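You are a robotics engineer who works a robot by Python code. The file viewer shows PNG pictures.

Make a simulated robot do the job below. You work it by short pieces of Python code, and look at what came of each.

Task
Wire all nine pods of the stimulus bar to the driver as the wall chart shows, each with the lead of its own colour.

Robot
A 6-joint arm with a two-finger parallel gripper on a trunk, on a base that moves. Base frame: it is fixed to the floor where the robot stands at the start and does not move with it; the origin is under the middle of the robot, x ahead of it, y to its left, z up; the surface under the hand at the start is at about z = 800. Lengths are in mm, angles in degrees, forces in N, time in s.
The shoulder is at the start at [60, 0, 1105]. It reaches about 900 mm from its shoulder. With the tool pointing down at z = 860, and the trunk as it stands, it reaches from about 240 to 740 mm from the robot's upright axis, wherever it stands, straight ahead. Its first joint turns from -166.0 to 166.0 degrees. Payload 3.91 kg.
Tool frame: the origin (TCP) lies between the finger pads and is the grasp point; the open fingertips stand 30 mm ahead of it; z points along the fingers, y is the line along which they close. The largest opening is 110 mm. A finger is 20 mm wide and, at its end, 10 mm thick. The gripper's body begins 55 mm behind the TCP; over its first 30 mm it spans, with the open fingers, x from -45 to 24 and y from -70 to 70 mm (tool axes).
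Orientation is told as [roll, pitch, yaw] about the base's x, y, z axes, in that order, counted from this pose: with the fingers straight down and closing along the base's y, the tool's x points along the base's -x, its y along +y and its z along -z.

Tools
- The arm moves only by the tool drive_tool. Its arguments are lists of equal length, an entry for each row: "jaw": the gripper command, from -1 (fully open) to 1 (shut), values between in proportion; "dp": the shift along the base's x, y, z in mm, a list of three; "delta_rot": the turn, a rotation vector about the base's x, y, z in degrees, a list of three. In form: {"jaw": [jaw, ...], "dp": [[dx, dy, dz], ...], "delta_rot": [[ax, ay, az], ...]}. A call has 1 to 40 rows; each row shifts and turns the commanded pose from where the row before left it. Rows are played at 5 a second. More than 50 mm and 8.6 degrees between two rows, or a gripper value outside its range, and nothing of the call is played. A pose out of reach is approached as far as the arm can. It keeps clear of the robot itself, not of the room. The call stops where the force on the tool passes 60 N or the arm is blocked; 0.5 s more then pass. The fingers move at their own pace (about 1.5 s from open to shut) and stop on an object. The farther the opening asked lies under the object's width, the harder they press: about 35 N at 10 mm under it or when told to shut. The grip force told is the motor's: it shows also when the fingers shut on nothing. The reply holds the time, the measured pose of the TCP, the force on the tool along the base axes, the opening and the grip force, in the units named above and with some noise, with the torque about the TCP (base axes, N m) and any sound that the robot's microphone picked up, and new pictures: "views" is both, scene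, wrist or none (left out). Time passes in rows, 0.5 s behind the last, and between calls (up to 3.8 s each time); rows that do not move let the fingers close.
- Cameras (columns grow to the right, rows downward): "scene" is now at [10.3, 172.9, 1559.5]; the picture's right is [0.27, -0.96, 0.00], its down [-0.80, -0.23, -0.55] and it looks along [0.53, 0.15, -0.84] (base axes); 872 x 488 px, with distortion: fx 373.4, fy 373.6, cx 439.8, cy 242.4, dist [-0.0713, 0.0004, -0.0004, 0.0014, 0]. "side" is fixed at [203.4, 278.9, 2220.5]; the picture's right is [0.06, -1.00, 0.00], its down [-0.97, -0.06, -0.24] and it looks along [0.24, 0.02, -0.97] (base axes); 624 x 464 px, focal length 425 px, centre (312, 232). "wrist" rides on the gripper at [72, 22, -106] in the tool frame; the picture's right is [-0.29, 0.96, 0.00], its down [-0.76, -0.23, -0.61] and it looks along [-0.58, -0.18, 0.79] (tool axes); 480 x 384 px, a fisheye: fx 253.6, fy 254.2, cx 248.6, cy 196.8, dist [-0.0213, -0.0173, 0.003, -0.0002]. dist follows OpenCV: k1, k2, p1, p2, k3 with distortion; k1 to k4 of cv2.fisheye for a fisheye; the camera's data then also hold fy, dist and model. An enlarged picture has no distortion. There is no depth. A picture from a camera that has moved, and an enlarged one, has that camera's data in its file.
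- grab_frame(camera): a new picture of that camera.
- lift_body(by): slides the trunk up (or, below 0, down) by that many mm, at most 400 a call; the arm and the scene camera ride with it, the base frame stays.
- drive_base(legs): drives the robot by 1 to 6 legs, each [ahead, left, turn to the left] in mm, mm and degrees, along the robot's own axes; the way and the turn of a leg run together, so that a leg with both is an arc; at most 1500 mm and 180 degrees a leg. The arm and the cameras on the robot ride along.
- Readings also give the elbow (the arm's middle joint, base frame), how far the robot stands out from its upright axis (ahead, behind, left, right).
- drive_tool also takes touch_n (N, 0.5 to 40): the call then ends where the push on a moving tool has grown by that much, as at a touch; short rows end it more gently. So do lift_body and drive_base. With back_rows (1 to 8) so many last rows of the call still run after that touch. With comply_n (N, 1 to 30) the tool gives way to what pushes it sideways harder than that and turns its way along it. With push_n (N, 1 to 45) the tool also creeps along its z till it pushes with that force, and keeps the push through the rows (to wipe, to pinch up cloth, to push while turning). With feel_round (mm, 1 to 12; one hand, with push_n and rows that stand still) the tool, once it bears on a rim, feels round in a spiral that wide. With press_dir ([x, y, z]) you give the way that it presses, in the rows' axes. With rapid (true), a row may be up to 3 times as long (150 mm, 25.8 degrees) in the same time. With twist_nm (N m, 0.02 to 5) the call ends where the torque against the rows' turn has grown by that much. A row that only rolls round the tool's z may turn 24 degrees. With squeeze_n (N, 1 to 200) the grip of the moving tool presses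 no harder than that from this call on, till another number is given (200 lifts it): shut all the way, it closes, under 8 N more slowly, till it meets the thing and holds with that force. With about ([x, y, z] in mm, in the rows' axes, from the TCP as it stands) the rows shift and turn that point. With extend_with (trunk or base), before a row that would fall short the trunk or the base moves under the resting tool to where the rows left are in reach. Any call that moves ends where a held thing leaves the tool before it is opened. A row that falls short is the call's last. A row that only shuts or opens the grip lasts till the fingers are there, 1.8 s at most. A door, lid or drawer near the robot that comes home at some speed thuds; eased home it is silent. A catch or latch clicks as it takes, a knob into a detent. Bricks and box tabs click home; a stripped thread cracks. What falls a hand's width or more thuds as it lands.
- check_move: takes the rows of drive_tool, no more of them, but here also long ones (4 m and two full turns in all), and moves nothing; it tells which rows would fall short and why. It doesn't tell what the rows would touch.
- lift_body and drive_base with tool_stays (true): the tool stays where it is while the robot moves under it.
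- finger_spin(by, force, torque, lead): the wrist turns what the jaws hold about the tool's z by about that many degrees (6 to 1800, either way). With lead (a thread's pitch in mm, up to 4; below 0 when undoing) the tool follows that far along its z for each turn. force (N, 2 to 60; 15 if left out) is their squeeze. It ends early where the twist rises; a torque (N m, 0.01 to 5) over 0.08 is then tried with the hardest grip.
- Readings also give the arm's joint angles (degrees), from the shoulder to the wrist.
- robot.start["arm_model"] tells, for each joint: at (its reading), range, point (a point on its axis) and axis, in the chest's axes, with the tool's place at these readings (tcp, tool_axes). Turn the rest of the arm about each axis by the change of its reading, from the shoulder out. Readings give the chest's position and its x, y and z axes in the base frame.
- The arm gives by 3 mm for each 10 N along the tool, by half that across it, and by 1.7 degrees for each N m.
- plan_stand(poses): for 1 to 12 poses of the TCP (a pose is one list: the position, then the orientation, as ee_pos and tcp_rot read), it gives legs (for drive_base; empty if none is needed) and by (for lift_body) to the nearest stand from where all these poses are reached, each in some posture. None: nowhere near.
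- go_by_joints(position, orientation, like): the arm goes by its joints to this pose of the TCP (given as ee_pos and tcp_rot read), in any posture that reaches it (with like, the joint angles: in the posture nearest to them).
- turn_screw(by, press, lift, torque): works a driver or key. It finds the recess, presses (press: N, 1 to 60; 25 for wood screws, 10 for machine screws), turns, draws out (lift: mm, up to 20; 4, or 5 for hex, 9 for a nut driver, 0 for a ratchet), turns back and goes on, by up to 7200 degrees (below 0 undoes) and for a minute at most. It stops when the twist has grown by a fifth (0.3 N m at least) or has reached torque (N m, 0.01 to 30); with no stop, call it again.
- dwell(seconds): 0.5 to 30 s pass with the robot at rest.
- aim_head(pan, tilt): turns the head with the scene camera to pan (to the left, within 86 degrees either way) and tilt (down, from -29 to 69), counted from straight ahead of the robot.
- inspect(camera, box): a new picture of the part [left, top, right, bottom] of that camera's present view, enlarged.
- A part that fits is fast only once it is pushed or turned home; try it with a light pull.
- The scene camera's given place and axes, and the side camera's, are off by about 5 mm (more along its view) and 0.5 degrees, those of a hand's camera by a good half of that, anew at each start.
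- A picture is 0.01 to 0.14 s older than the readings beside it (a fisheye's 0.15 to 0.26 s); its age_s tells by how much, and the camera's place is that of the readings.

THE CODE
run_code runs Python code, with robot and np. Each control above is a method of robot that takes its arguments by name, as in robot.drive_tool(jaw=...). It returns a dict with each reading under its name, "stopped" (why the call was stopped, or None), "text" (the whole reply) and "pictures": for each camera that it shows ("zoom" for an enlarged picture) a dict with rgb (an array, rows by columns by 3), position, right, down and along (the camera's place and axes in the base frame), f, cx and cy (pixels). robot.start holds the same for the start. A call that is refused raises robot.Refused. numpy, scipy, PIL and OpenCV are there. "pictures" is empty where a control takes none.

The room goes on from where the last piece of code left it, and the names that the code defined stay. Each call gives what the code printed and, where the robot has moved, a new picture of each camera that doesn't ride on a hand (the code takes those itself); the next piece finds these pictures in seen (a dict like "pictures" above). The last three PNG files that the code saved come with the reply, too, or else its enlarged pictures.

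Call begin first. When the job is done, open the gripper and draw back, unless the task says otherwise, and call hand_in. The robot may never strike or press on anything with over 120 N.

Request:
begin()

```text
The code runs in /workdir/runs/start0.
t: 0.0
ee_pos: [441.4, -142.7, 1175.7]
tcp_rot: [0.0, 0.0, 0.0]
force: [0.0, -0.5, 0.3]
ft_torque: [0.02, 0.03, 0.01]
opening: 110.1
gripper_force: 0.0
joint angles: [20.5, 17.2, 0.0, 81.5, 0.0, 81.3, -20.5]
elbow: [132.4, -28.3, 1459.3]
trunk travel left (down, up): [-545.0, 45.0]
robot x, y, heading: [-2.2, -0.8, -0.1]
stands out: [491.0, 296.0, 296.0, 296.0]
chest position: [0.5, -0.2, 1104.4]
chest axes: [[1.0, 0.0, -0.0005], [0.0, 1.0, -0.0002], [0.0005, 0.0002, 1.0]]
head pan, tilt: [15.9, 56.6]
at 0 s; pictures: scene, side
```

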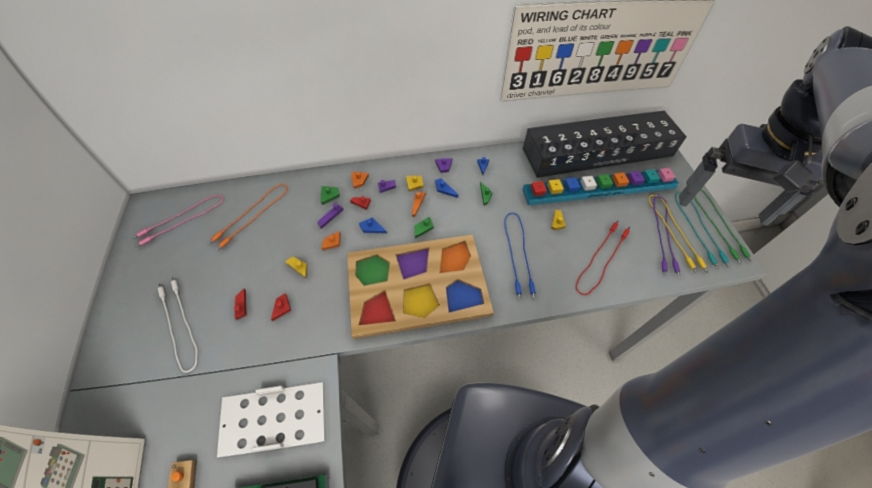

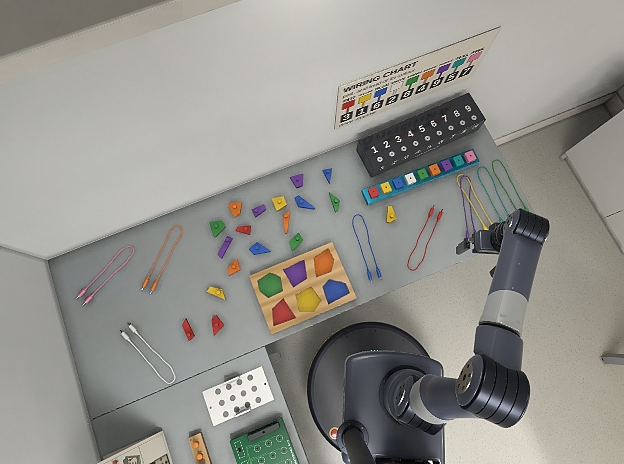

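```python
import numpy as np, cv2, json
from PIL import Image
print(robot.start.keys())
print(robot.start['arm_model'])
for k,v in robot.start['pictures'].items(): print(k,{a:b for a,b in v.items() if a!='rgb'})
a=robot.inspect(camera='scene',box=[490,0,730,110])
Image.fromarray(a['pictures']['zoom']['rgb']).save('a.png')
a=robot.inspect(camera='scene',box=[510,100,700,215])
Image.fromarray(a['pictures']['zoom']['rgb']).save('b.png')
a=robot.inspect(camera='scene',box=[570,170,770,300])
Image.fromarray(a['pictures']['zoom']['rgb']).save('c.png')
print(a['text']); print({k:v for k,v in a['pictures']['zoom'].items() if k!='rgb'}, a['pictures']['zoom']['rgb'].shape)
```

```text
dict_keys(['stopped', 'text', 't', 'ee_pos', 'tcp_rot', 'force', 'ft_torque', 'opening', 'gripper_force', 'joint angles', 'elbow', 'trunk travel left (down, up)', 'robot x, y, heading', 'stands out', 'chest position', 'chest axes', 'head pan, tilt', 'pictures', 'arm_model'])
{'at': [20.5, 17.19, 0.0, 81.53, -0.01, 81.28, -20.49], 'range': [[-164.0, 164.0], [-84.0, 118.0], [0.0, 0.0], [2.0, 152.0], [-164.0, 164.0], [-115.0, 115.0], [-172.0, 172.0]], 'point': [[59.6, -0.2, -165.4], [59.5, -0.2, 0.2], [89.7, -11.5, 104.5], [133.3, -27.9, 356.8], [228.6, -63.5, 310.9], [440.1, -142.6, 276.3], [440.2, -142.6, 206.3]], 'axis': [[0.0005, 0.0002, -1.0], [0.3501, 0.9367, 0.0003], [0.0, 0.0, 0.0], [0.3501, 0.9367, 0.0003], [0.9259, -0.3461, -0.1513], [0.3501, 0.9367, 0.0002], [0.0005, 0.0001, -1.0]], 'slides': [False, False, False, False, False, False, False], 'tcp': [440.2, -142.6, 71.3], 'tool_axes': [[-1.0, 0.0001, -0.0005], [0.0001, 1.0, 0.0001], [0.0005, 0.0001, -1.0]]}
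scene {'position': array([  10.3,  172.9, 1559.5]), 'right': array([ 0.2735, -0.9619,  0.    ]), 'down': array([-0.8033, -0.2284, -0.55  ]), 'along': array([ 0.5291,  0.1504, -0.8351]), 'f': 373.4, 'cx': 439.8, 'cy': 242.4, 'fy': 373.6, 'dist': array([-0.0713,  0.0004, -0.0004,  0.0014,  0.    ]), 'model': 'radial', 'age_s': 0.047}
wrist {'position': array([ 370.7, -120.9, 1281.7]), 'right': array([2.904e-01, 9.569e-01, 2.000e-04]), 'down': array([ 0.7599, -0.2307,  0.6077]), 'along': array([ 0.5815, -0.1763, -0.7941]), 'f': 253.6, 'cx': 248.6, 'cy': 196.8, 'fy': 254.2, 'dist': array([-0.0213, -0.0173,  0.003 , -0.0002]), 'model': 'fisheye', 'age_s': 0.225}
side {'position': array([ 203.4,  278.9, 2220.5]), 'right': array([ 0.0633, -0.998 ,  0.    ]), 'down': array([-0.9686, -0.0614, -0.2408]), 'along': array([ 0.2404,  0.0152, -0.9706]), 'f': 425.4, 'cx': 312.0, 'cy': 232.0, 'age_s': 0.028}
3.51 times; it has an f, cx and cy of its own
{'position': array([  10.3,  172.9, 1559.5]), 'right': array([ 0.2735, -0.9619,  0.    ]), 'down': array([-0.8033, -0.2284, -0.55  ]), 'along': array([ 0.5291,  0.1504, -0.8351]), 'f': 1312.1, 'cx': -412.9, 'cy': 270.9, 'age_s': 0.047} (487, 872, 3)
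at 0 s; pictures: a.png, b.png, c.png
```

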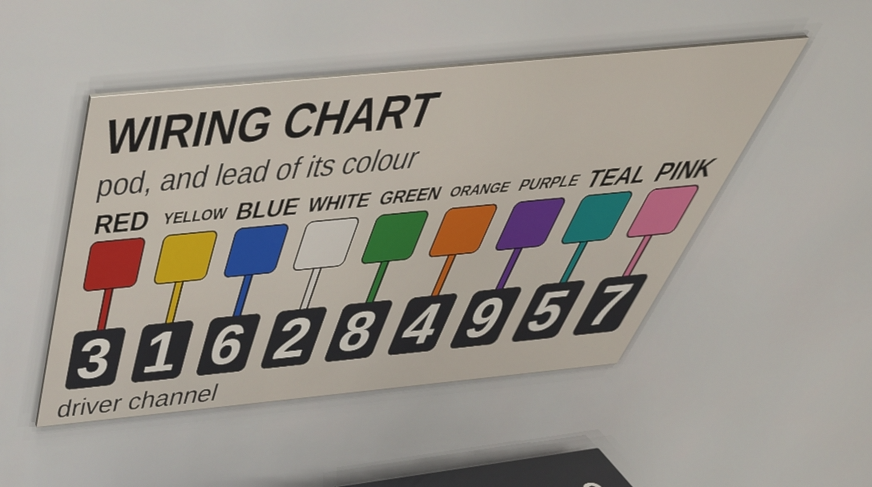

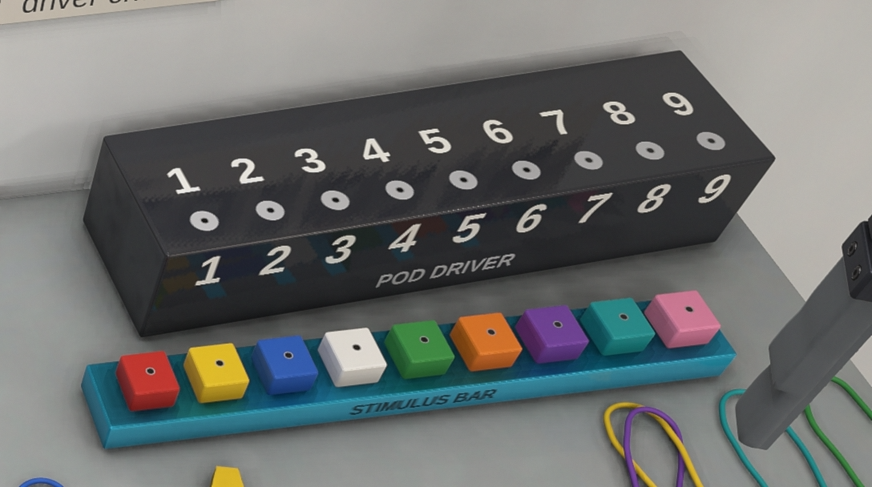

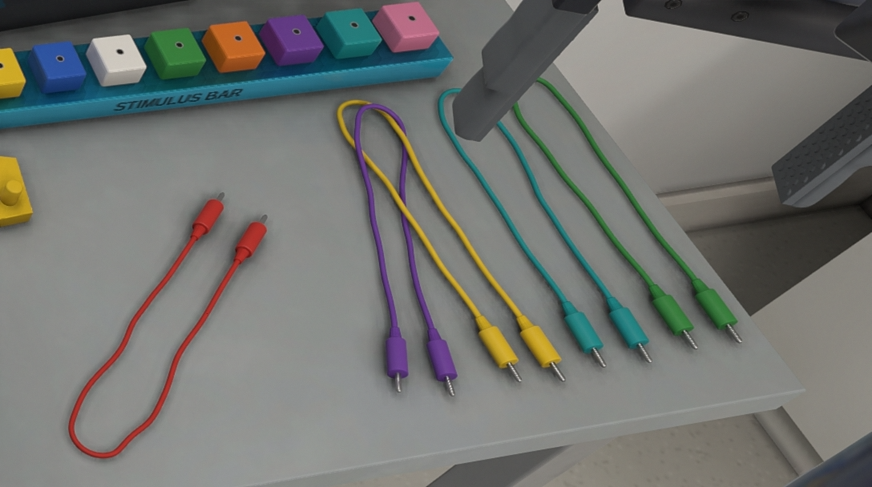

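```python
from scipy.spatial.transform import Rotation as Rot
import time
def ray(p,u,v):
    f=p['f']; fy=p.get('fy',f)
    x=(u-p['cx'])/f; y=(v-p['cy'])/fy
    m=p.get('model')
    if m=='fisheye':
        d=np.array(p['dist']); td=np.hypot(x,y); th=td
        for _ in range(20):
            th=td/(1+d[0]*th**2+d[1]*th**4+d[2]*th**6+d[3]*th**8)
        s=np.sin(th)/td if td>1e-9 else 1
        r=np.array([x*s,y*s,np.cos(th)])
    elif m=='radial':
        q=cv2.undistortPoints(np.array([[[x,y]]],float),np.eye(3),np.array(p['dist'],float))[0,0]
        r=np.array([q[0],q[1],1])
    else: r=np.array([x,y,1])
    w=r[0]*np.array(p['right'])+r[1]*np.array(p['down'])+r[2]*np.array(p['along'])
    return np.array(p['position'],float),w/np.linalg.norm(w)
def onz(p,u,v,z):
    o,d=ray(p,u,v); return o+d*(z-o[2])/d[2]
def proj(p,P):
    P=np.atleast_2d(np.array(P,float))-np.array(p['position'])
    c=np.stack([P@np.array(p['right']),P@np.array(p['down']),P@np.array(p['along'])],1)
    f=p['f']; fy=p.get('fy',f); m=p.get('model')
    if m=='fisheye':
        d=p['dist']; r=np.hypot(c[:,0],c[:,1]); th=np.arctan2(r,c[:,2]); td=th*(1+d[0]*th**2+d[1]*th**4+d[2]*th**6+d[3]*th**8)
        x=c[:,0]/np.maximum(r,1e-9)*td; y=c[:,1]/np.maximum(r,1e-9)*td
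    else:
        x=c[:,0]/c[:,2]; y=c[:,1]/c[:,2]
        if m=='radial':
            k1,k2,p1,p2,k3=p['dist']; r2=x*x+y*y; s=1+k1*r2+k2*r2**2+k3*r2**3
            x,y=x*s+2*p1*x*y+p2*(r2+2*x*x), y*s+p1*(r2+2*y*y)+2*p2*x*y
    return np.stack([x*f+p['cx'],y*fy+p['cy']],1)
def tri(rays):
    A=np.zeros((3,3));b=np.zeros(3)
    for o,d in rays:
        M=np.eye(3)-np.outer(d,d);A+=M;b+=M@o
    X=np.linalg.solve(A,b)
    return X,[float(np.linalg.norm(np.cross(X-o,d))) for o,d in rays]
def save(p,n,s=1):
    im=Image.fromarray(p['rgb'] if isinstance(p,dict) else p)
    if s!=1: im=im.resize((int(im.width*s),int(im.height*s)),Image.LANCZOS)
    im.save(n)
np.set_printoptions(precision=2,suppress=True,linewidth=150)
S=robot.start['pictures']
for n,a,b in [('pod red',(539,186),(373,190)),('pod pink',(668,173),(471,156)),('ch1',(552,149),(380,159)),('ch9',(673,135),(469,120)),('tablecorner',(130,194),(49,259)),('whiteplug',(161,290),(126,337)),('blue',(518,288),(369,274))]:
    print(n,tri([ray(S['scene'],*a),ray(S['side'],*b)]))
save(S['wrist'],'a.png',2)
a=robot.inspect(camera='side',box=[340,80,560,290]); save(a['pictures']['zoom'],'b.png')
a=robot.inspect(camera='scene',box=[120,170,340,390]); save(a['pictures']['zoom'],'c.png')
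```

```text
pod red (array([708.02, 102.19, 835.59]), [1.5043604735305423, 1.5043604735304512])
pod pink (array([ 855.42, -235.76,  837.58]), [2.3946949359497394, 2.3946949359497127])
ch1 (array([803.12,  88.91, 882.58]), [2.610110489919835, 2.6101104899198173])
ch9 (array([ 970.9 , -228.4 ,  876.38]), [7.8977104053322815, 7.897710405332226])
tablecorner (array([ 399.11, 1171.96,  821.93]), [3.0600463544855967, 3.0600463544855234])
whiteplug (array([170.36, 859.39, 847.62]), [2.337475960405453, 2.3374759604052673])
blue (array([422.25, 103.23, 798.64]), [2.471476719429619, 2.4714767194295177])
at 0 s; pictures: a.png, b.png, c.png
```

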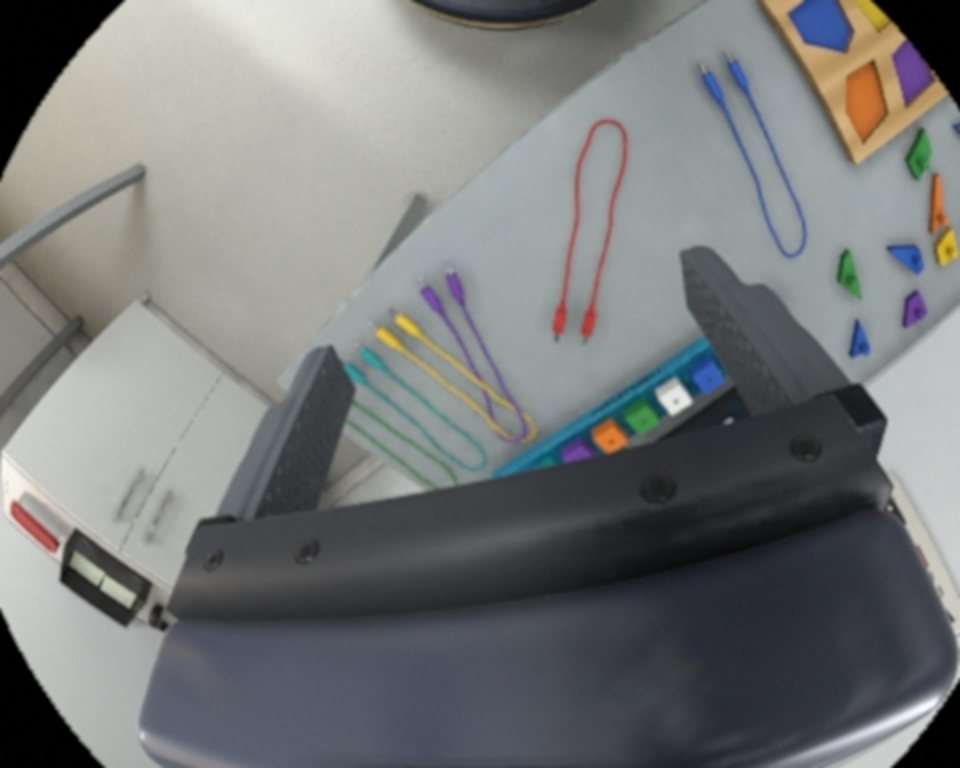

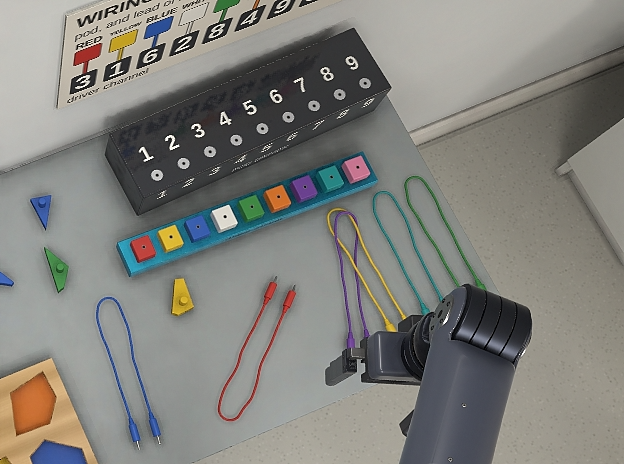

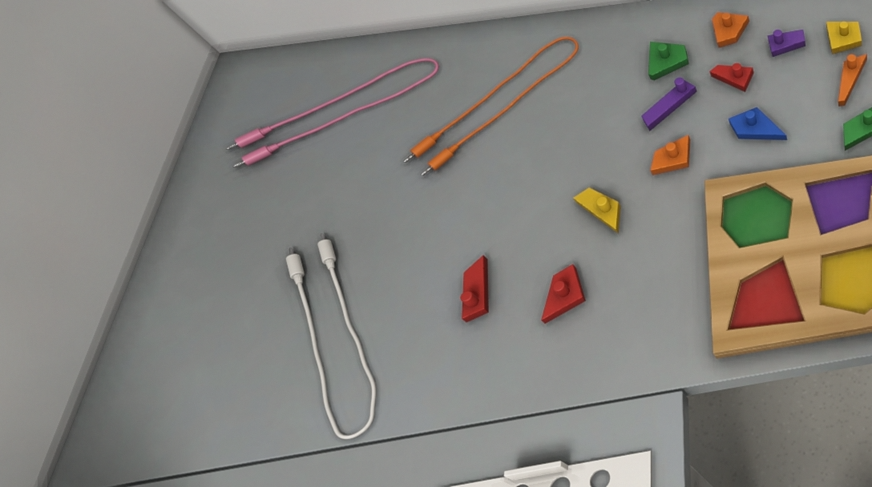

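```python
def ortho(p,z,x0,x1,y0,y1,s=1.0,grid=100,ang=0):
    # image up = +x, right = -y
    W=int((y1-y0)*s);H=int((x1-x0)*s)
    uu,vv=np.meshgrid(np.arange(W),np.arange(H))
    P=np.stack([x1-vv/s,y1-uu/s,np.full(uu.shape,z,float)],-1).reshape(-1,3)
    q=proj(p,P).reshape(H,W,2).astype(np.float32)
    im=cv2.remap(p['rgb'],q[...,0],q[...,1],cv2.INTER_CUBIC)
    if grid:
        o=im.copy()
        for x in range(int(np.ceil(x0/grid))*grid,int(x1),grid):
            cv2.line(o,(0,int((x1-x)*s)),(W,int((x1-x)*s)),(255,255,0),1); cv2.putText(im,str(x),(2,int((x1-x)*s)-2),0,0.4,(255,0,0),1); cv2.putText(o,str(x),(2,int((x1-x)*s)-2),0,0.4,(255,0,0),1)
        for y in range(int(np.ceil(y0/grid))*grid,int(y1),grid):
            cv2.line(o,(int((y1-y)*s),0),(int((y1-y)*s),H),(255,255,0),1); cv2.putText(im,str(y),(int((y1-y)*s)+2,12),0,0.4,(255,0,0),1); cv2.putText(o,str(y),(int((y1-y)*s)+2,12),0,0.4,(255,0,0),1)
        im=cv2.addWeighted(im,0.7,o,0.3,0)
    return im
save(ortho(S['side'],800,-300,1200,-700,1350,0.65),'a.png')
save(ortho(S['scene'],800,-300,1200,-700,1350,0.65),'b.png')
```

```text
at 0 s; pictures: a.png, b.png
```

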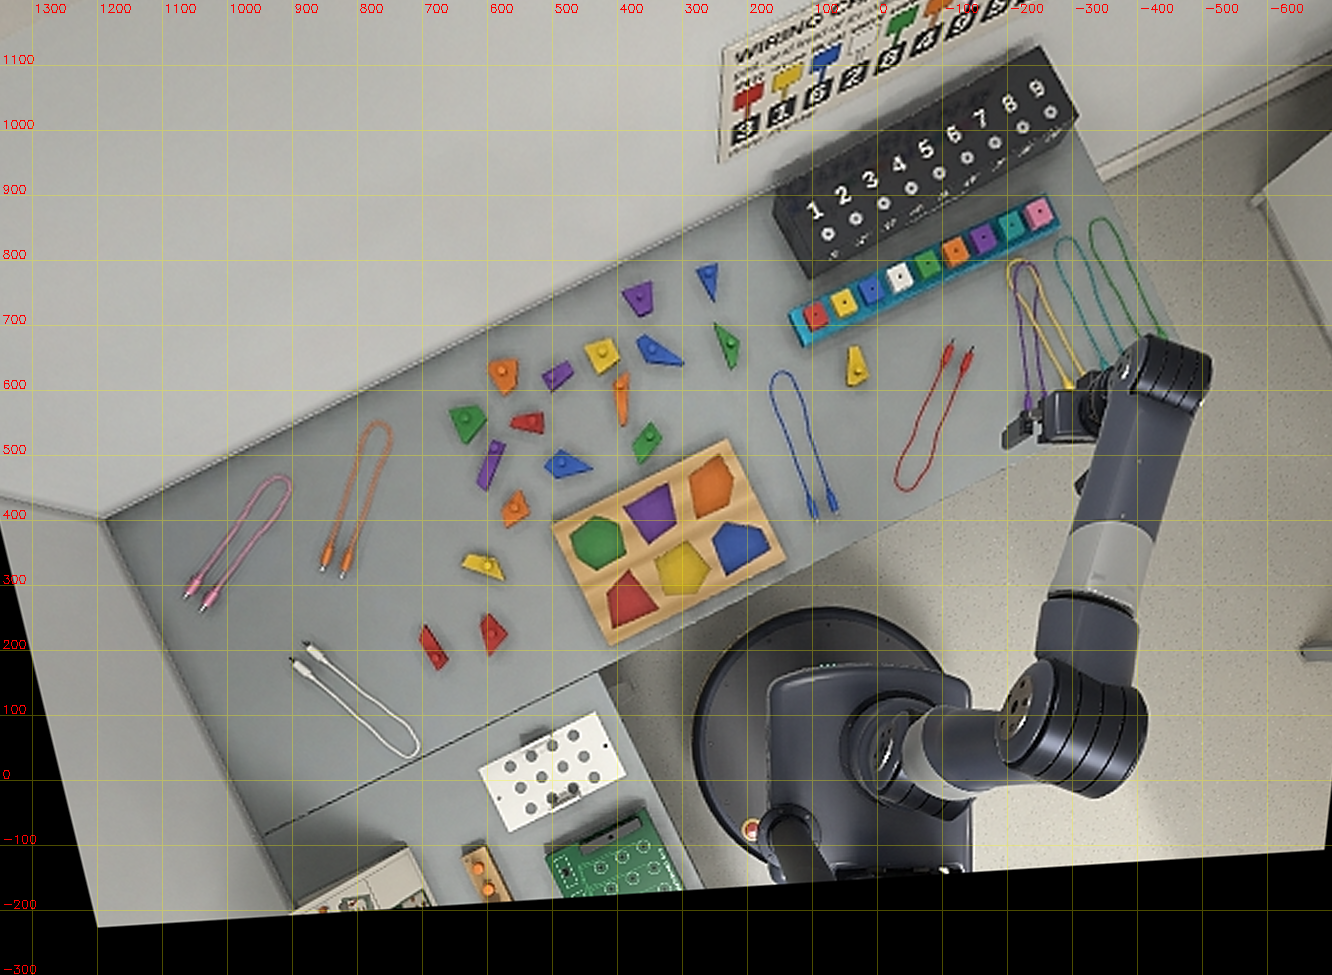

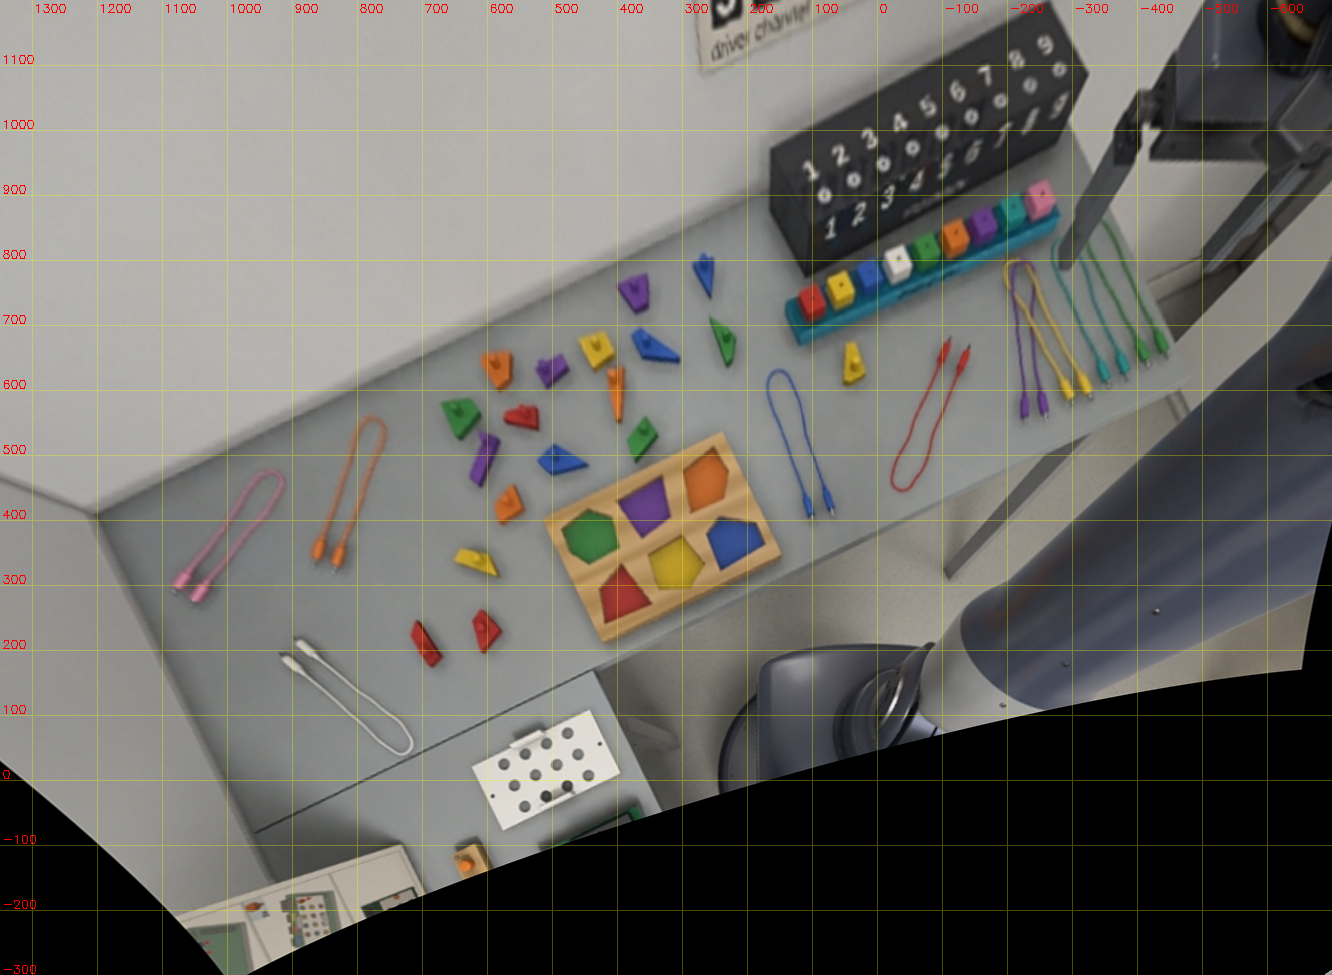

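```python
import datetime; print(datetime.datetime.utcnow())
print('leg',onz(S['scene'],615,357,0),'leg2',onz(S['scene'],372,430,0))
a=robot.aim_head(pan=-70,tilt=55); save(a['pictures']['scene'],'a.png'); R1=a['pictures']['scene']
a=robot.aim_head(pan=70,tilt=60); save(a['pictures']['scene'],'b.png'); L1=a['pictures']['scene']
a=robot.aim_head(pan=-30,tilt=40)
a=robot.inspect(camera='scene',box=[300,120,620,330]); save(a['pictures']['zoom'],'c.png')
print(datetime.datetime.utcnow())
```

```text
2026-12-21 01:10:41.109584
leg [ 641.84 -418.95    0.  ] leg2 [101.81 468.88   0.  ]
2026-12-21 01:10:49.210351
at 7 s; pictures: scene, side, a.png, b.png, c.png
```

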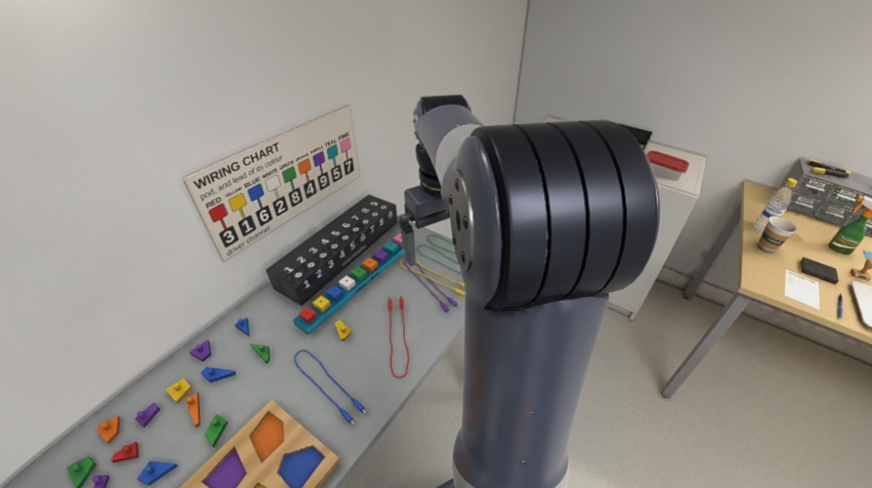

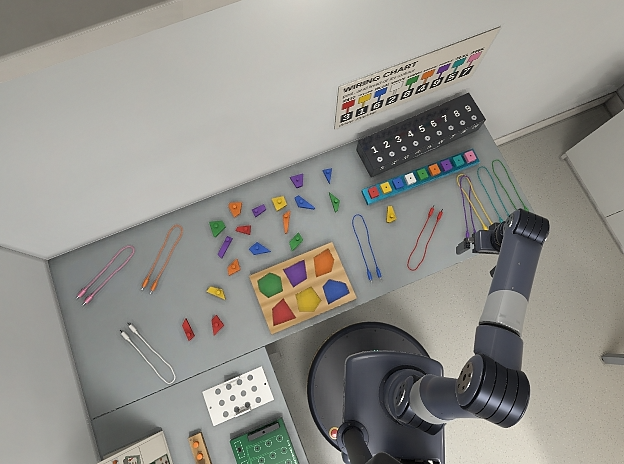

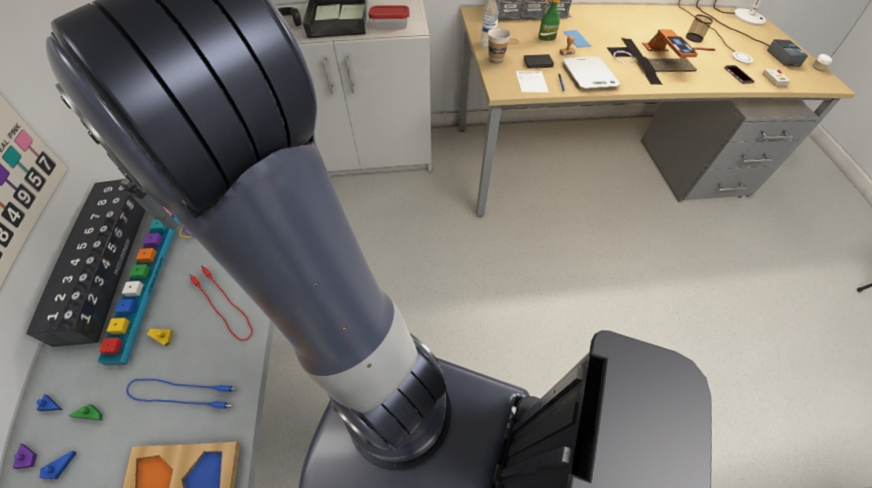

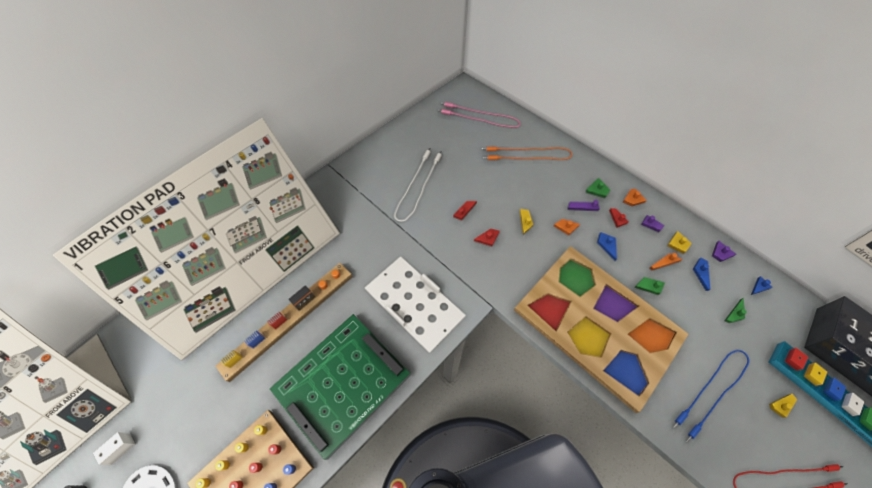

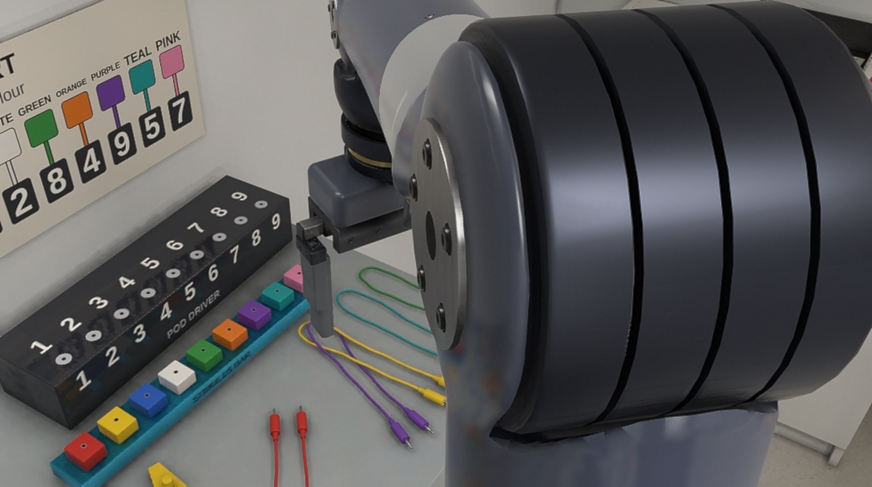

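```python
TH=np.radians(25.5)
TB=np.array([[np.cos(TH),-np.sin(TH),0],[np.sin(TH),np.cos(TH),0],[0,0,1]])  # table->base
def T2B(v): return np.asarray(v,float)@TB.T
def B2T(v): return np.asarray(v,float)@TB
R0=np.diag([-1.,1,-1])
def rpy2R(r): return Rot.from_euler('xyz',r,degrees=True).as_matrix()@R0
def R2rpy(R): return Rot.from_matrix(R@R0.T).as_euler('xyz',degrees=True)
st={'last':robot.start,'jaw':-1.0}
def upd(a):
    if 'ee_pos' in a: st['last']=a
    return a
def pose():
    a=st['last']; return B2T(a['ee_pos']), TB.T@rpy2R(a['tcp_rot'])
def rep(a=None,tag=''):
    a=a or st['last']; R=TB.T@rpy2R(a['tcp_rot'])
    print(tag,'P',B2T(a['ee_pos']),'z',R[:,2],'x',R[:,0],'F',B2T(a['force']),'open',a['opening'],a['gripper_force'],'q',np.round(a['joint angles']).astype(int).tolist(),'STOP' if a['stopped'] else '',a['stopped'] or '')
def tcam(p):
    q=dict(p)
    for k in ['position','right','down','along']: q[k]=B2T(p[k])
    return q
def jw(mm): return float(np.clip(1-2*mm/110,-1,1))
def mkrows(P0,Ra,P1,Rb,step=40,rstep=7.5,nmin=1):
    d=np.array(P1,float)-P0; rv=Rot.from_matrix(Rb@Ra.T).as_rotvec(degrees=True)
    n=int(max(nmin,np.ceil(np.linalg.norm(d)/step),np.ceil(np.linalg.norm(rv)/rstep)))
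    return [T2B(d/n).tolist()]*n,[T2B(rv/n).tolist()]*n
def go(P=None,R=None,jaw=None,step=40,rstep=7.5,hold=0,v=True,**kw):
    P0,Ra=pose()
    P=P0 if P is None else np.array(P,float); R=Ra if R is None else R
    if jaw is not None: st['jaw']=jaw
    dp,dr=mkrows(P0,Ra,P,R,step,rstep)
    dp=dp+[[0,0,0]]*hold; dr=dr+[[0,0,0]]*hold
    for i in range(0,len(dp),40):
        a=upd(robot.drive_tool(jaw=[st['jaw']]*len(dp[i:i+40]),dp=dp[i:i+40],delta_rot=dr[i:i+40],**kw))
        if a['stopped']: break
    if v: rep(a)
    return a
def rel(d,n=None,jaw=None,step=40,hold=0,v=True,**kw):
    d=np.array(d,float); n=n or int(max(1,np.ceil(np.linalg.norm(d)/step)))
    if jaw is not None: st['jaw']=jaw
    a=upd(robot.drive_tool(jaw=[st['jaw']]*(n+hold),dp=[T2B(d/n).tolist()]*n+[[0,0,0]]*hold,delta_rot=[[0,0,0]]*(n+hold),**kw))
    if v: rep(a)
    return a
def chk(P,R):
    P0,Ra=pose(); dp,dr=mkrows(P0,Ra,np.array(P,float),R,200,30)
    a=robot.check_move(jaw=[st['jaw']]*len(dp),dp=dp,delta_rot=dr); return a['text']
def toolR(az,el,camup=True):
    # tool z points along azimuth az (table frame), el degrees below the horizontal
    az,el=np.radians([az,el]); h=np.array([np.cos(az),np.sin(az),0])
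    z=h*np.cos(el)+np.array([0,0,-np.sin(el)]); x=h*np.sin(el)+np.array([0,0,np.cos(el)])
    if not camup: x=-x
    return np.stack([x,np.cross(z,x),z],1)
def basepose():
    a=st['last']; x,y,h=a['robot x, y, heading']; return B2T([x,y,0])[:2],h-25.5
def drive_to(U,V,H,**kw):
    p,h=basepose(); d=np.array([U,V])-p; c,s=np.cos(np.radians(h)),np.sin(np.radians(h))
    legs=[]
    if np.linalg.norm(d)>2: legs.append([float(c*d[0]+s*d[1]),float(-s*d[0]+c*d[1]),0])
    if abs(H-h)>0.7: legs.append([0,0,float(H-h)])
    a=upd(robot.drive_base(legs=legs,**kw)); print('base',basepose(),a['stopped']); return a
def zoom(cam,box):
    return tcam(robot.inspect(camera=cam,box=[int(b) for b in box])['pictures']['zoom'])
def grab(cam): return tcam(robot.grab_frame(camera=cam)['pictures'][cam])
a=drive_to(0,-400,0); print(a['text']); rep()
a=upd(robot.aim_head(pan=-10,tilt=50))
```

```text
base (array([  -4.96, -395.05]), -0.5) None
t: 10.4
ee_pos: [630.9, -297.0, 1175.1]
tcp_rot: [-0.2, 0.1, 25.2]
force: [0.0, 0.7, -0.5]
ft_torque: [-0.01, -0.01, -0.01]
opening: 110.1
gripper_force: 0.0
joint angles: [20.5, 17.2, 0.0, 81.5, -0.1, 81.3, -20.5]
elbow: [303.3, -324.9, 1462.5]
trunk travel left (down, up): [-545.0, 45.0]
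robot x, y, heading: [165.6, -358.7, 25.0]
stands out: [491.0, 296.0, 296.0, 296.0]
chest position: [171.7, -356.9, 1105.0]
chest axes: [[0.9046, 0.4262, -0.0004], [-0.4262, 0.9046, -0.0002], [0.0003, 0.0004, 1.0]]
head pan, tilt: [-29.9, 40.1]
 P [ 441.58 -539.68 1175.1 ] z [-0. -0. -1.] x [-1.    0.01  0.  ] F [ 0.3   0.63 -0.5 ] open 110.1 0.0 q [20, 17, 0, 82, 0, 81, -20]
at 12 s; pictures: scene, side
```

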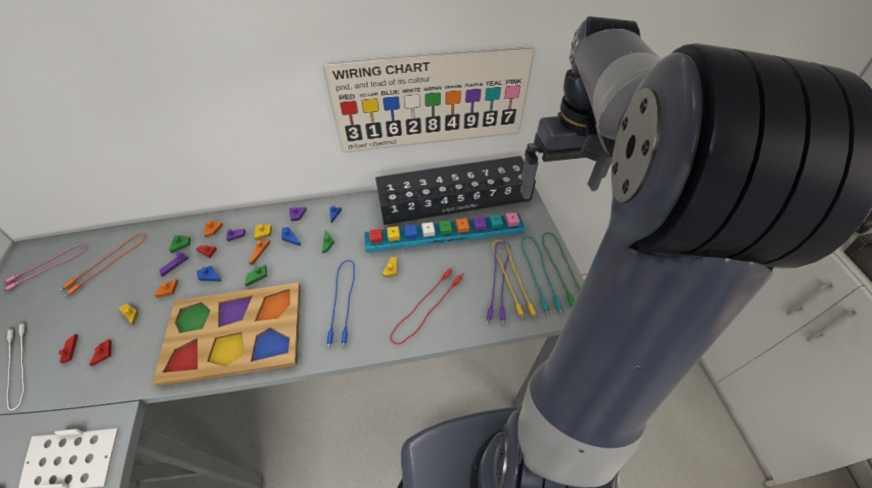

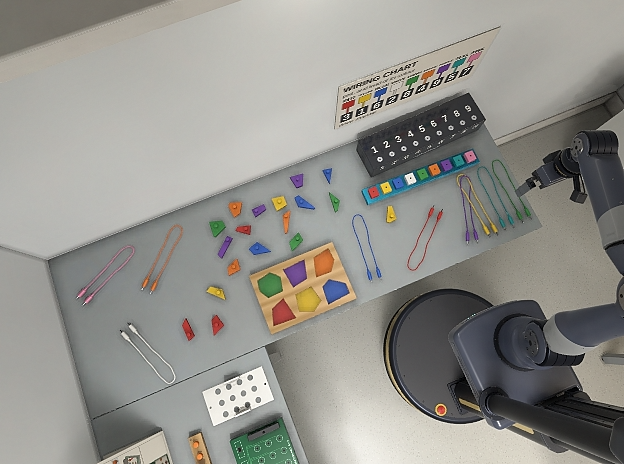

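```python
Ra=toolR(0,45,camup=False)
print(chk([560,-400,1100],Ra))
go([560,-400,1100],Ra,jaw=jw(30))
Rb=Ra@Rot.from_euler('z',90,degrees=True).as_matrix()
go([560,-330,1100],Rb)
a=upd(robot.aim_head(pan=-10,tilt=45))
sc=tcam(a['pictures']['scene']); P,R=pose()
c=proj(sc,P-60*R[:,2])[0]; print(c)
z=zoom('scene',[c[0]-110,c[1]-80,c[0]+110,c[1]+80]); save(z,'a.png')
w=grab('wrist'); save(w,'b.png',2)
```

```text
every row is in reach
 P [ 562.22 -403.11 1101.6 ] z [ 0.7  -0.   -0.71] x [-0.71  0.   -0.7 ] F [-0.21 -0.67 -0.2 ] open 30.0 0.0 q [0, 20, 0, 104, 1, 12, -1]  
 P [ 557.04 -328.74 1099.7 ] z [ 0.71 -0.   -0.7 ] x [-0.    1.   -0.01] F [-0.17 -0.36 -0.3 ] open 30.0 0.1 q [-12, 20, 0, 104, -37, 14, 134]  
[429.37 217.54]
at 18 s; pictures: scene, side, a.png, b.png
```

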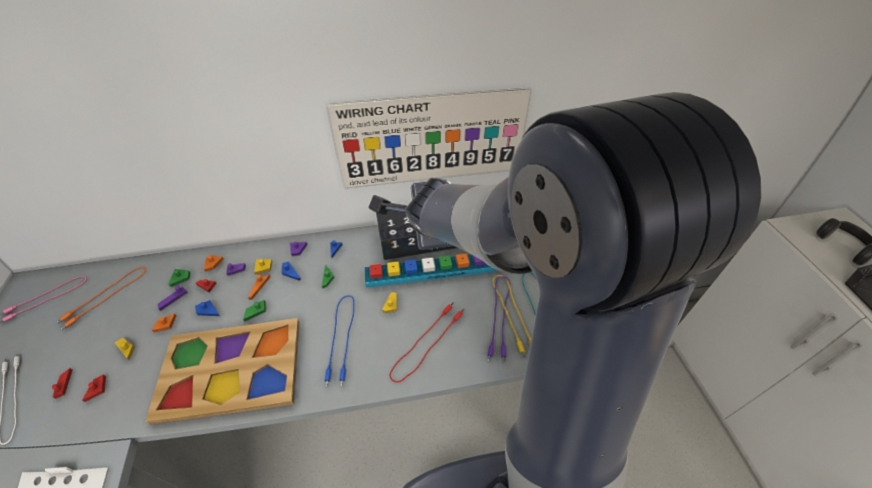

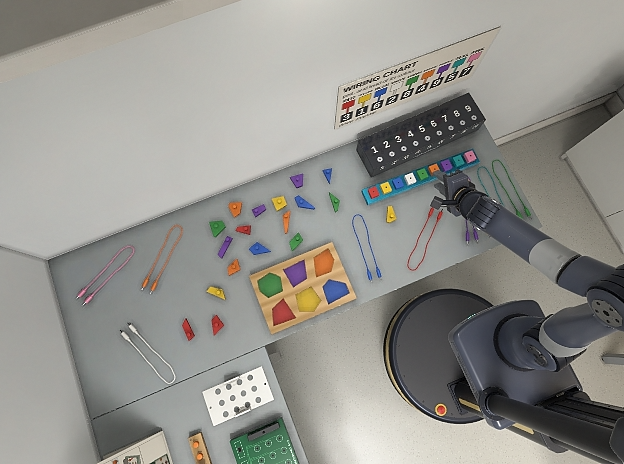

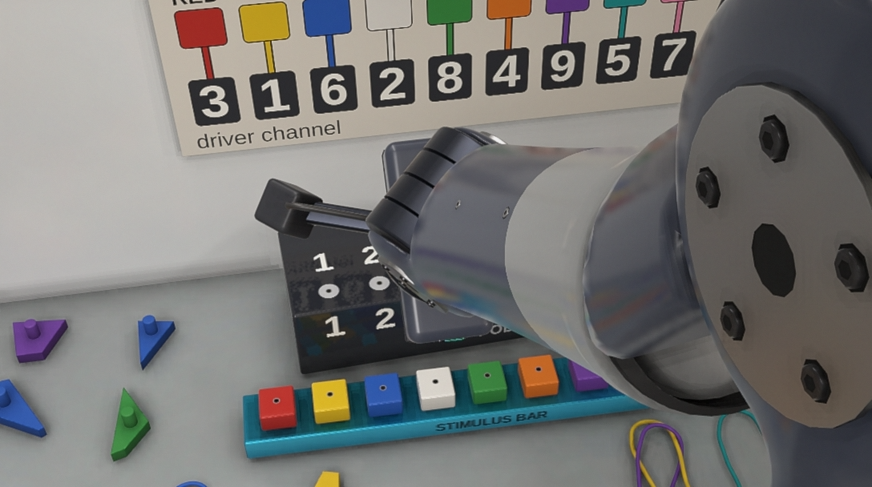

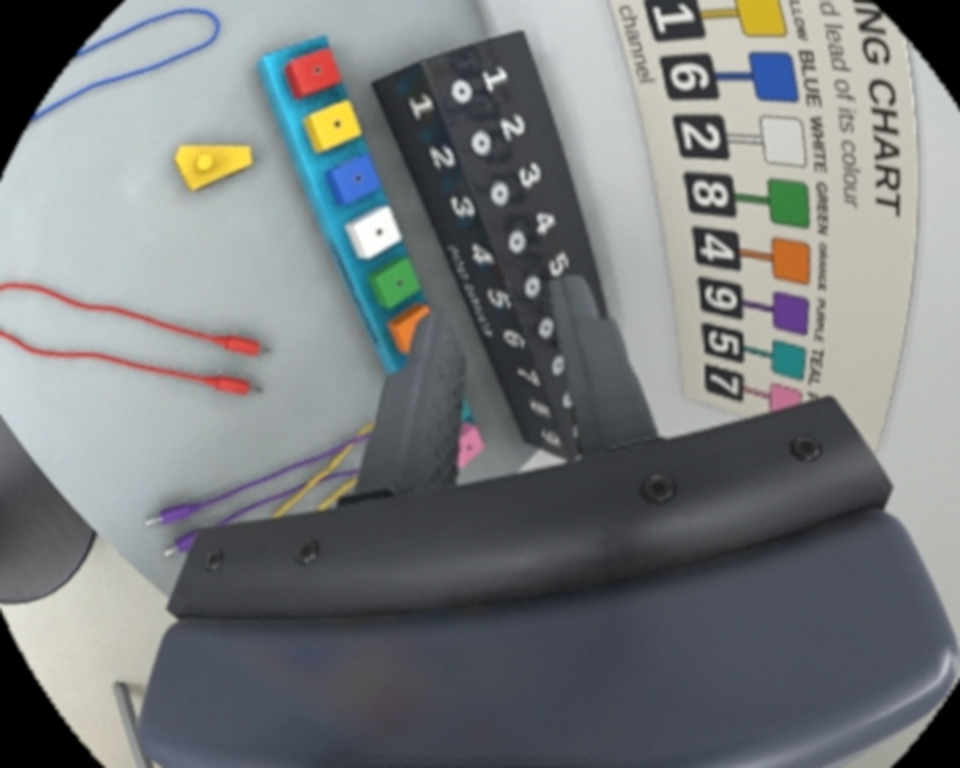

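```python
AM=robot.start['arm_model']
def fk(q):
    R=np.eye(3);t=np.zeros(3);pts=[]
    for i in range(7):
        ax=np.array(AM['axis'][i]);p=np.array(AM['point'][i])
        pts.append(R@p+t)
        if np.linalg.norm(ax)<0.5: continue
        Ri=Rot.from_rotvec(ax/np.linalg.norm(ax)*np.radians(q[i]-AM['at'][i])).as_matrix()
        t=t+R@(p-Ri@p);R=R@Ri
    return R@np.array(AM['tcp'])+t,R@np.array(AM['tool_axes']).T,pts
from scipy.optimize import least_squares
LO=np.array([r[0] for r in AM['range']]);HI=np.array([r[1] for r in AM['range']]);IDX=[0,1,3,4,5,6]
def chest():
    a=st['last']; return B2T(a['chest position']), TB.T@np.array(a['chest axes']).T
def mkchest(U,V,H,z): return np.array([U,V,z],float),Rot.from_euler('z',H,degrees=True).as_matrix()
def ik(P,R,q0=None,ch=None):
    cp,cR=ch or chest(); Pc=cR.T@(np.array(P,float)-cp);Rc=cR.T@R
    q0=np.array(st['last']['joint angles'] if q0 is None else q0,float)
    def f(x):
        q=np.zeros(7);q[IDX]=x;p,r,_=fk(q)
        return np.r_[p-Pc,200*Rot.from_matrix(r@Rc.T).as_rotvec()]
    s=least_squares(f,np.clip(q0[IDX],LO[IDX]+.01,HI[IDX]-.01),bounds=(LO[IDX],HI[IDX]))
    q=np.zeros(7);q[IDX]=s.x;return q,np.linalg.norm(s.fun)
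def ikall(P,R,ch=None):
    out=[]
    for q5 in(-100,0,100):
        for q6 in(-50,50):
            for q7 in(-100,100):
                q,e=ik(P,R,[0,30,0,90,q5,q6,q7],ch)
                if e<1 and not any(np.abs(q-o).max()<3 for o in out): out.append(q)
    return out
for i in range(3):
    a=upd(robot.dwell(seconds=0.5)); rep(a)
cp,cR=chest(); p,r,_=fk(a['joint angles']); print(cR@p+cp)
Rc=toolR(80,30,camup=False)
Rc=Rc@Rot.from_euler('z',90,degrees=True).as_matrix()
print(ik([450,-200,1200],Rc)); print(chk([450,-200,1200],Rc))
```

```text
P [ 557.13 -328.78 1099.7 ] z [ 0.71 -0.   -0.7 ] x [-0.    1.   -0.01] F [1.29 0.16 0.2 ] open 30.0 0.1 q [-12, 20, 0, 104, -37, 14, 134]  
 P [ 557.13 -328.78 1099.7 ] z [ 0.71 -0.   -0.7 ] x [-0.    1.   -0.01] F [0.13 0.05 0.2 ] open 30.0 0.0 q [-12, 20, 0, 104, -37, 14, 134]  
 P [ 557.13 -328.78 1099.7 ] z [ 0.71 -0.   -0.7 ] x [-0.    1.   -0.01] F [0.93 0.33 0.2 ] open 30.0 0.0 q [-12, 20, 0, 104, -37, 14, 134]  
[ 556.18 -327.7  1100.16]
(array([  -3.67,   14.7 ,    0.  ,   98.97, -114.1 ,  -67.4 ,  164.81]), np.float64(3.084612861512107e-13))
every row is in reach
at 20 s; pictures: scene, side
```

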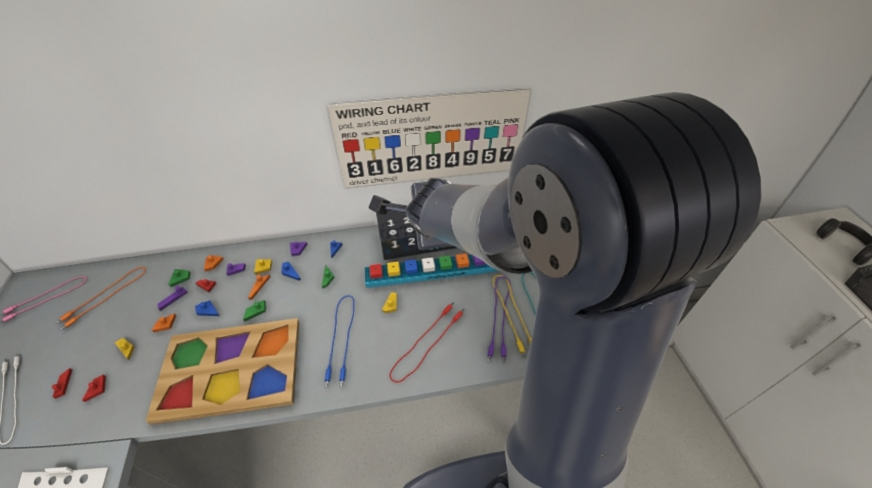

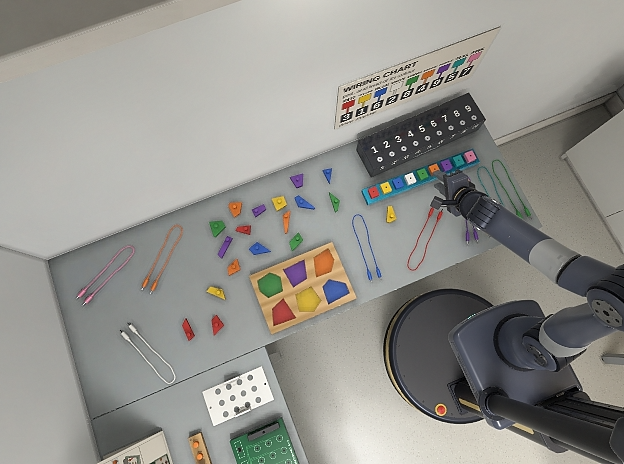

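```python
zz=np.array([0.0,1,-0.25]);zz/=np.linalg.norm(zz); yy=np.array([-0.75,0,0.66]); yy-=zz*(yy@zz); yy/=np.linalg.norm(yy)
for sg in(1,-1):
    Rc=np.stack([np.cross(sg*yy,zz),sg*yy,zz],1); print(ikall([430,-130,1180],Rc))
Rc=np.stack([np.cross(yy,zz),yy,zz],1)
q=ikall([430,-130,1180],Rc)
a=upd(robot.go_by_joints(position=T2B([430,-130,1180]).tolist(),orientation=R2rpy(TB@Rc).tolist())); rep()
a=upd(robot.aim_head(pan=0,tilt=42))
sc=tcam(a['pictures']['scene']); P,R=pose()
c=proj(sc,P-60*R[:,2])[0]; print(c)
z=zoom('scene',[c[0]-110,c[1]-80,c[0]+110,c[1]+80]); 
def mark(p,pts,col=(255,0,0),r=2,im=None):
    im=p['rgb'].copy() if im is None else im
    for u in proj(p,pts): cv2.circle(im,(int(round(u[0]*8)),int(round(u[1]*8))),r*8,col,-1,cv2.LINE_AA,3)
    return im
pts=[P+R@np.array(k) for k in [(0,15,0),(10,15,30),(-10,15,30),(10,25,30),(-10,25,30),(72,22,-106),(-45,70,-55),(24,70,-55)]]
save(mark(z,pts),'a.png')
c=proj(sc,P+10*R[:,2])[0]
z=zoom('scene',[c[0]-50,c[1]-35,c[0]+50,c[1]+35]); save(mark(z,pts),'b.png')
```

```text
[array([-10.6 ,  23.87,   0.  , 101.82, -95.69, -73.59,  96.88]), array([-10.6 ,  23.85,   0.  , 101.82,  84.29,  73.61, -83.1 ])]
[array([-10.6 ,  23.87,   0.  , 101.84, -95.68, -73.59, -83.15]), array([-10.59,  23.85,   0.  , 101.85,  84.3 ,  73.61,  96.88])]
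 P [ 429.77 -130.54 1179.6 ] z [ 0.    0.97 -0.24] x [-0.65 -0.18 -0.74] F [ 0.27 -0.13  0.7 ] open 30.0 0.1 q [-11, 24, 0, 102, -96, -73, 97]  
[400.99 255.06]
at 23 s; pictures: scene, side, a.png, b.png
```

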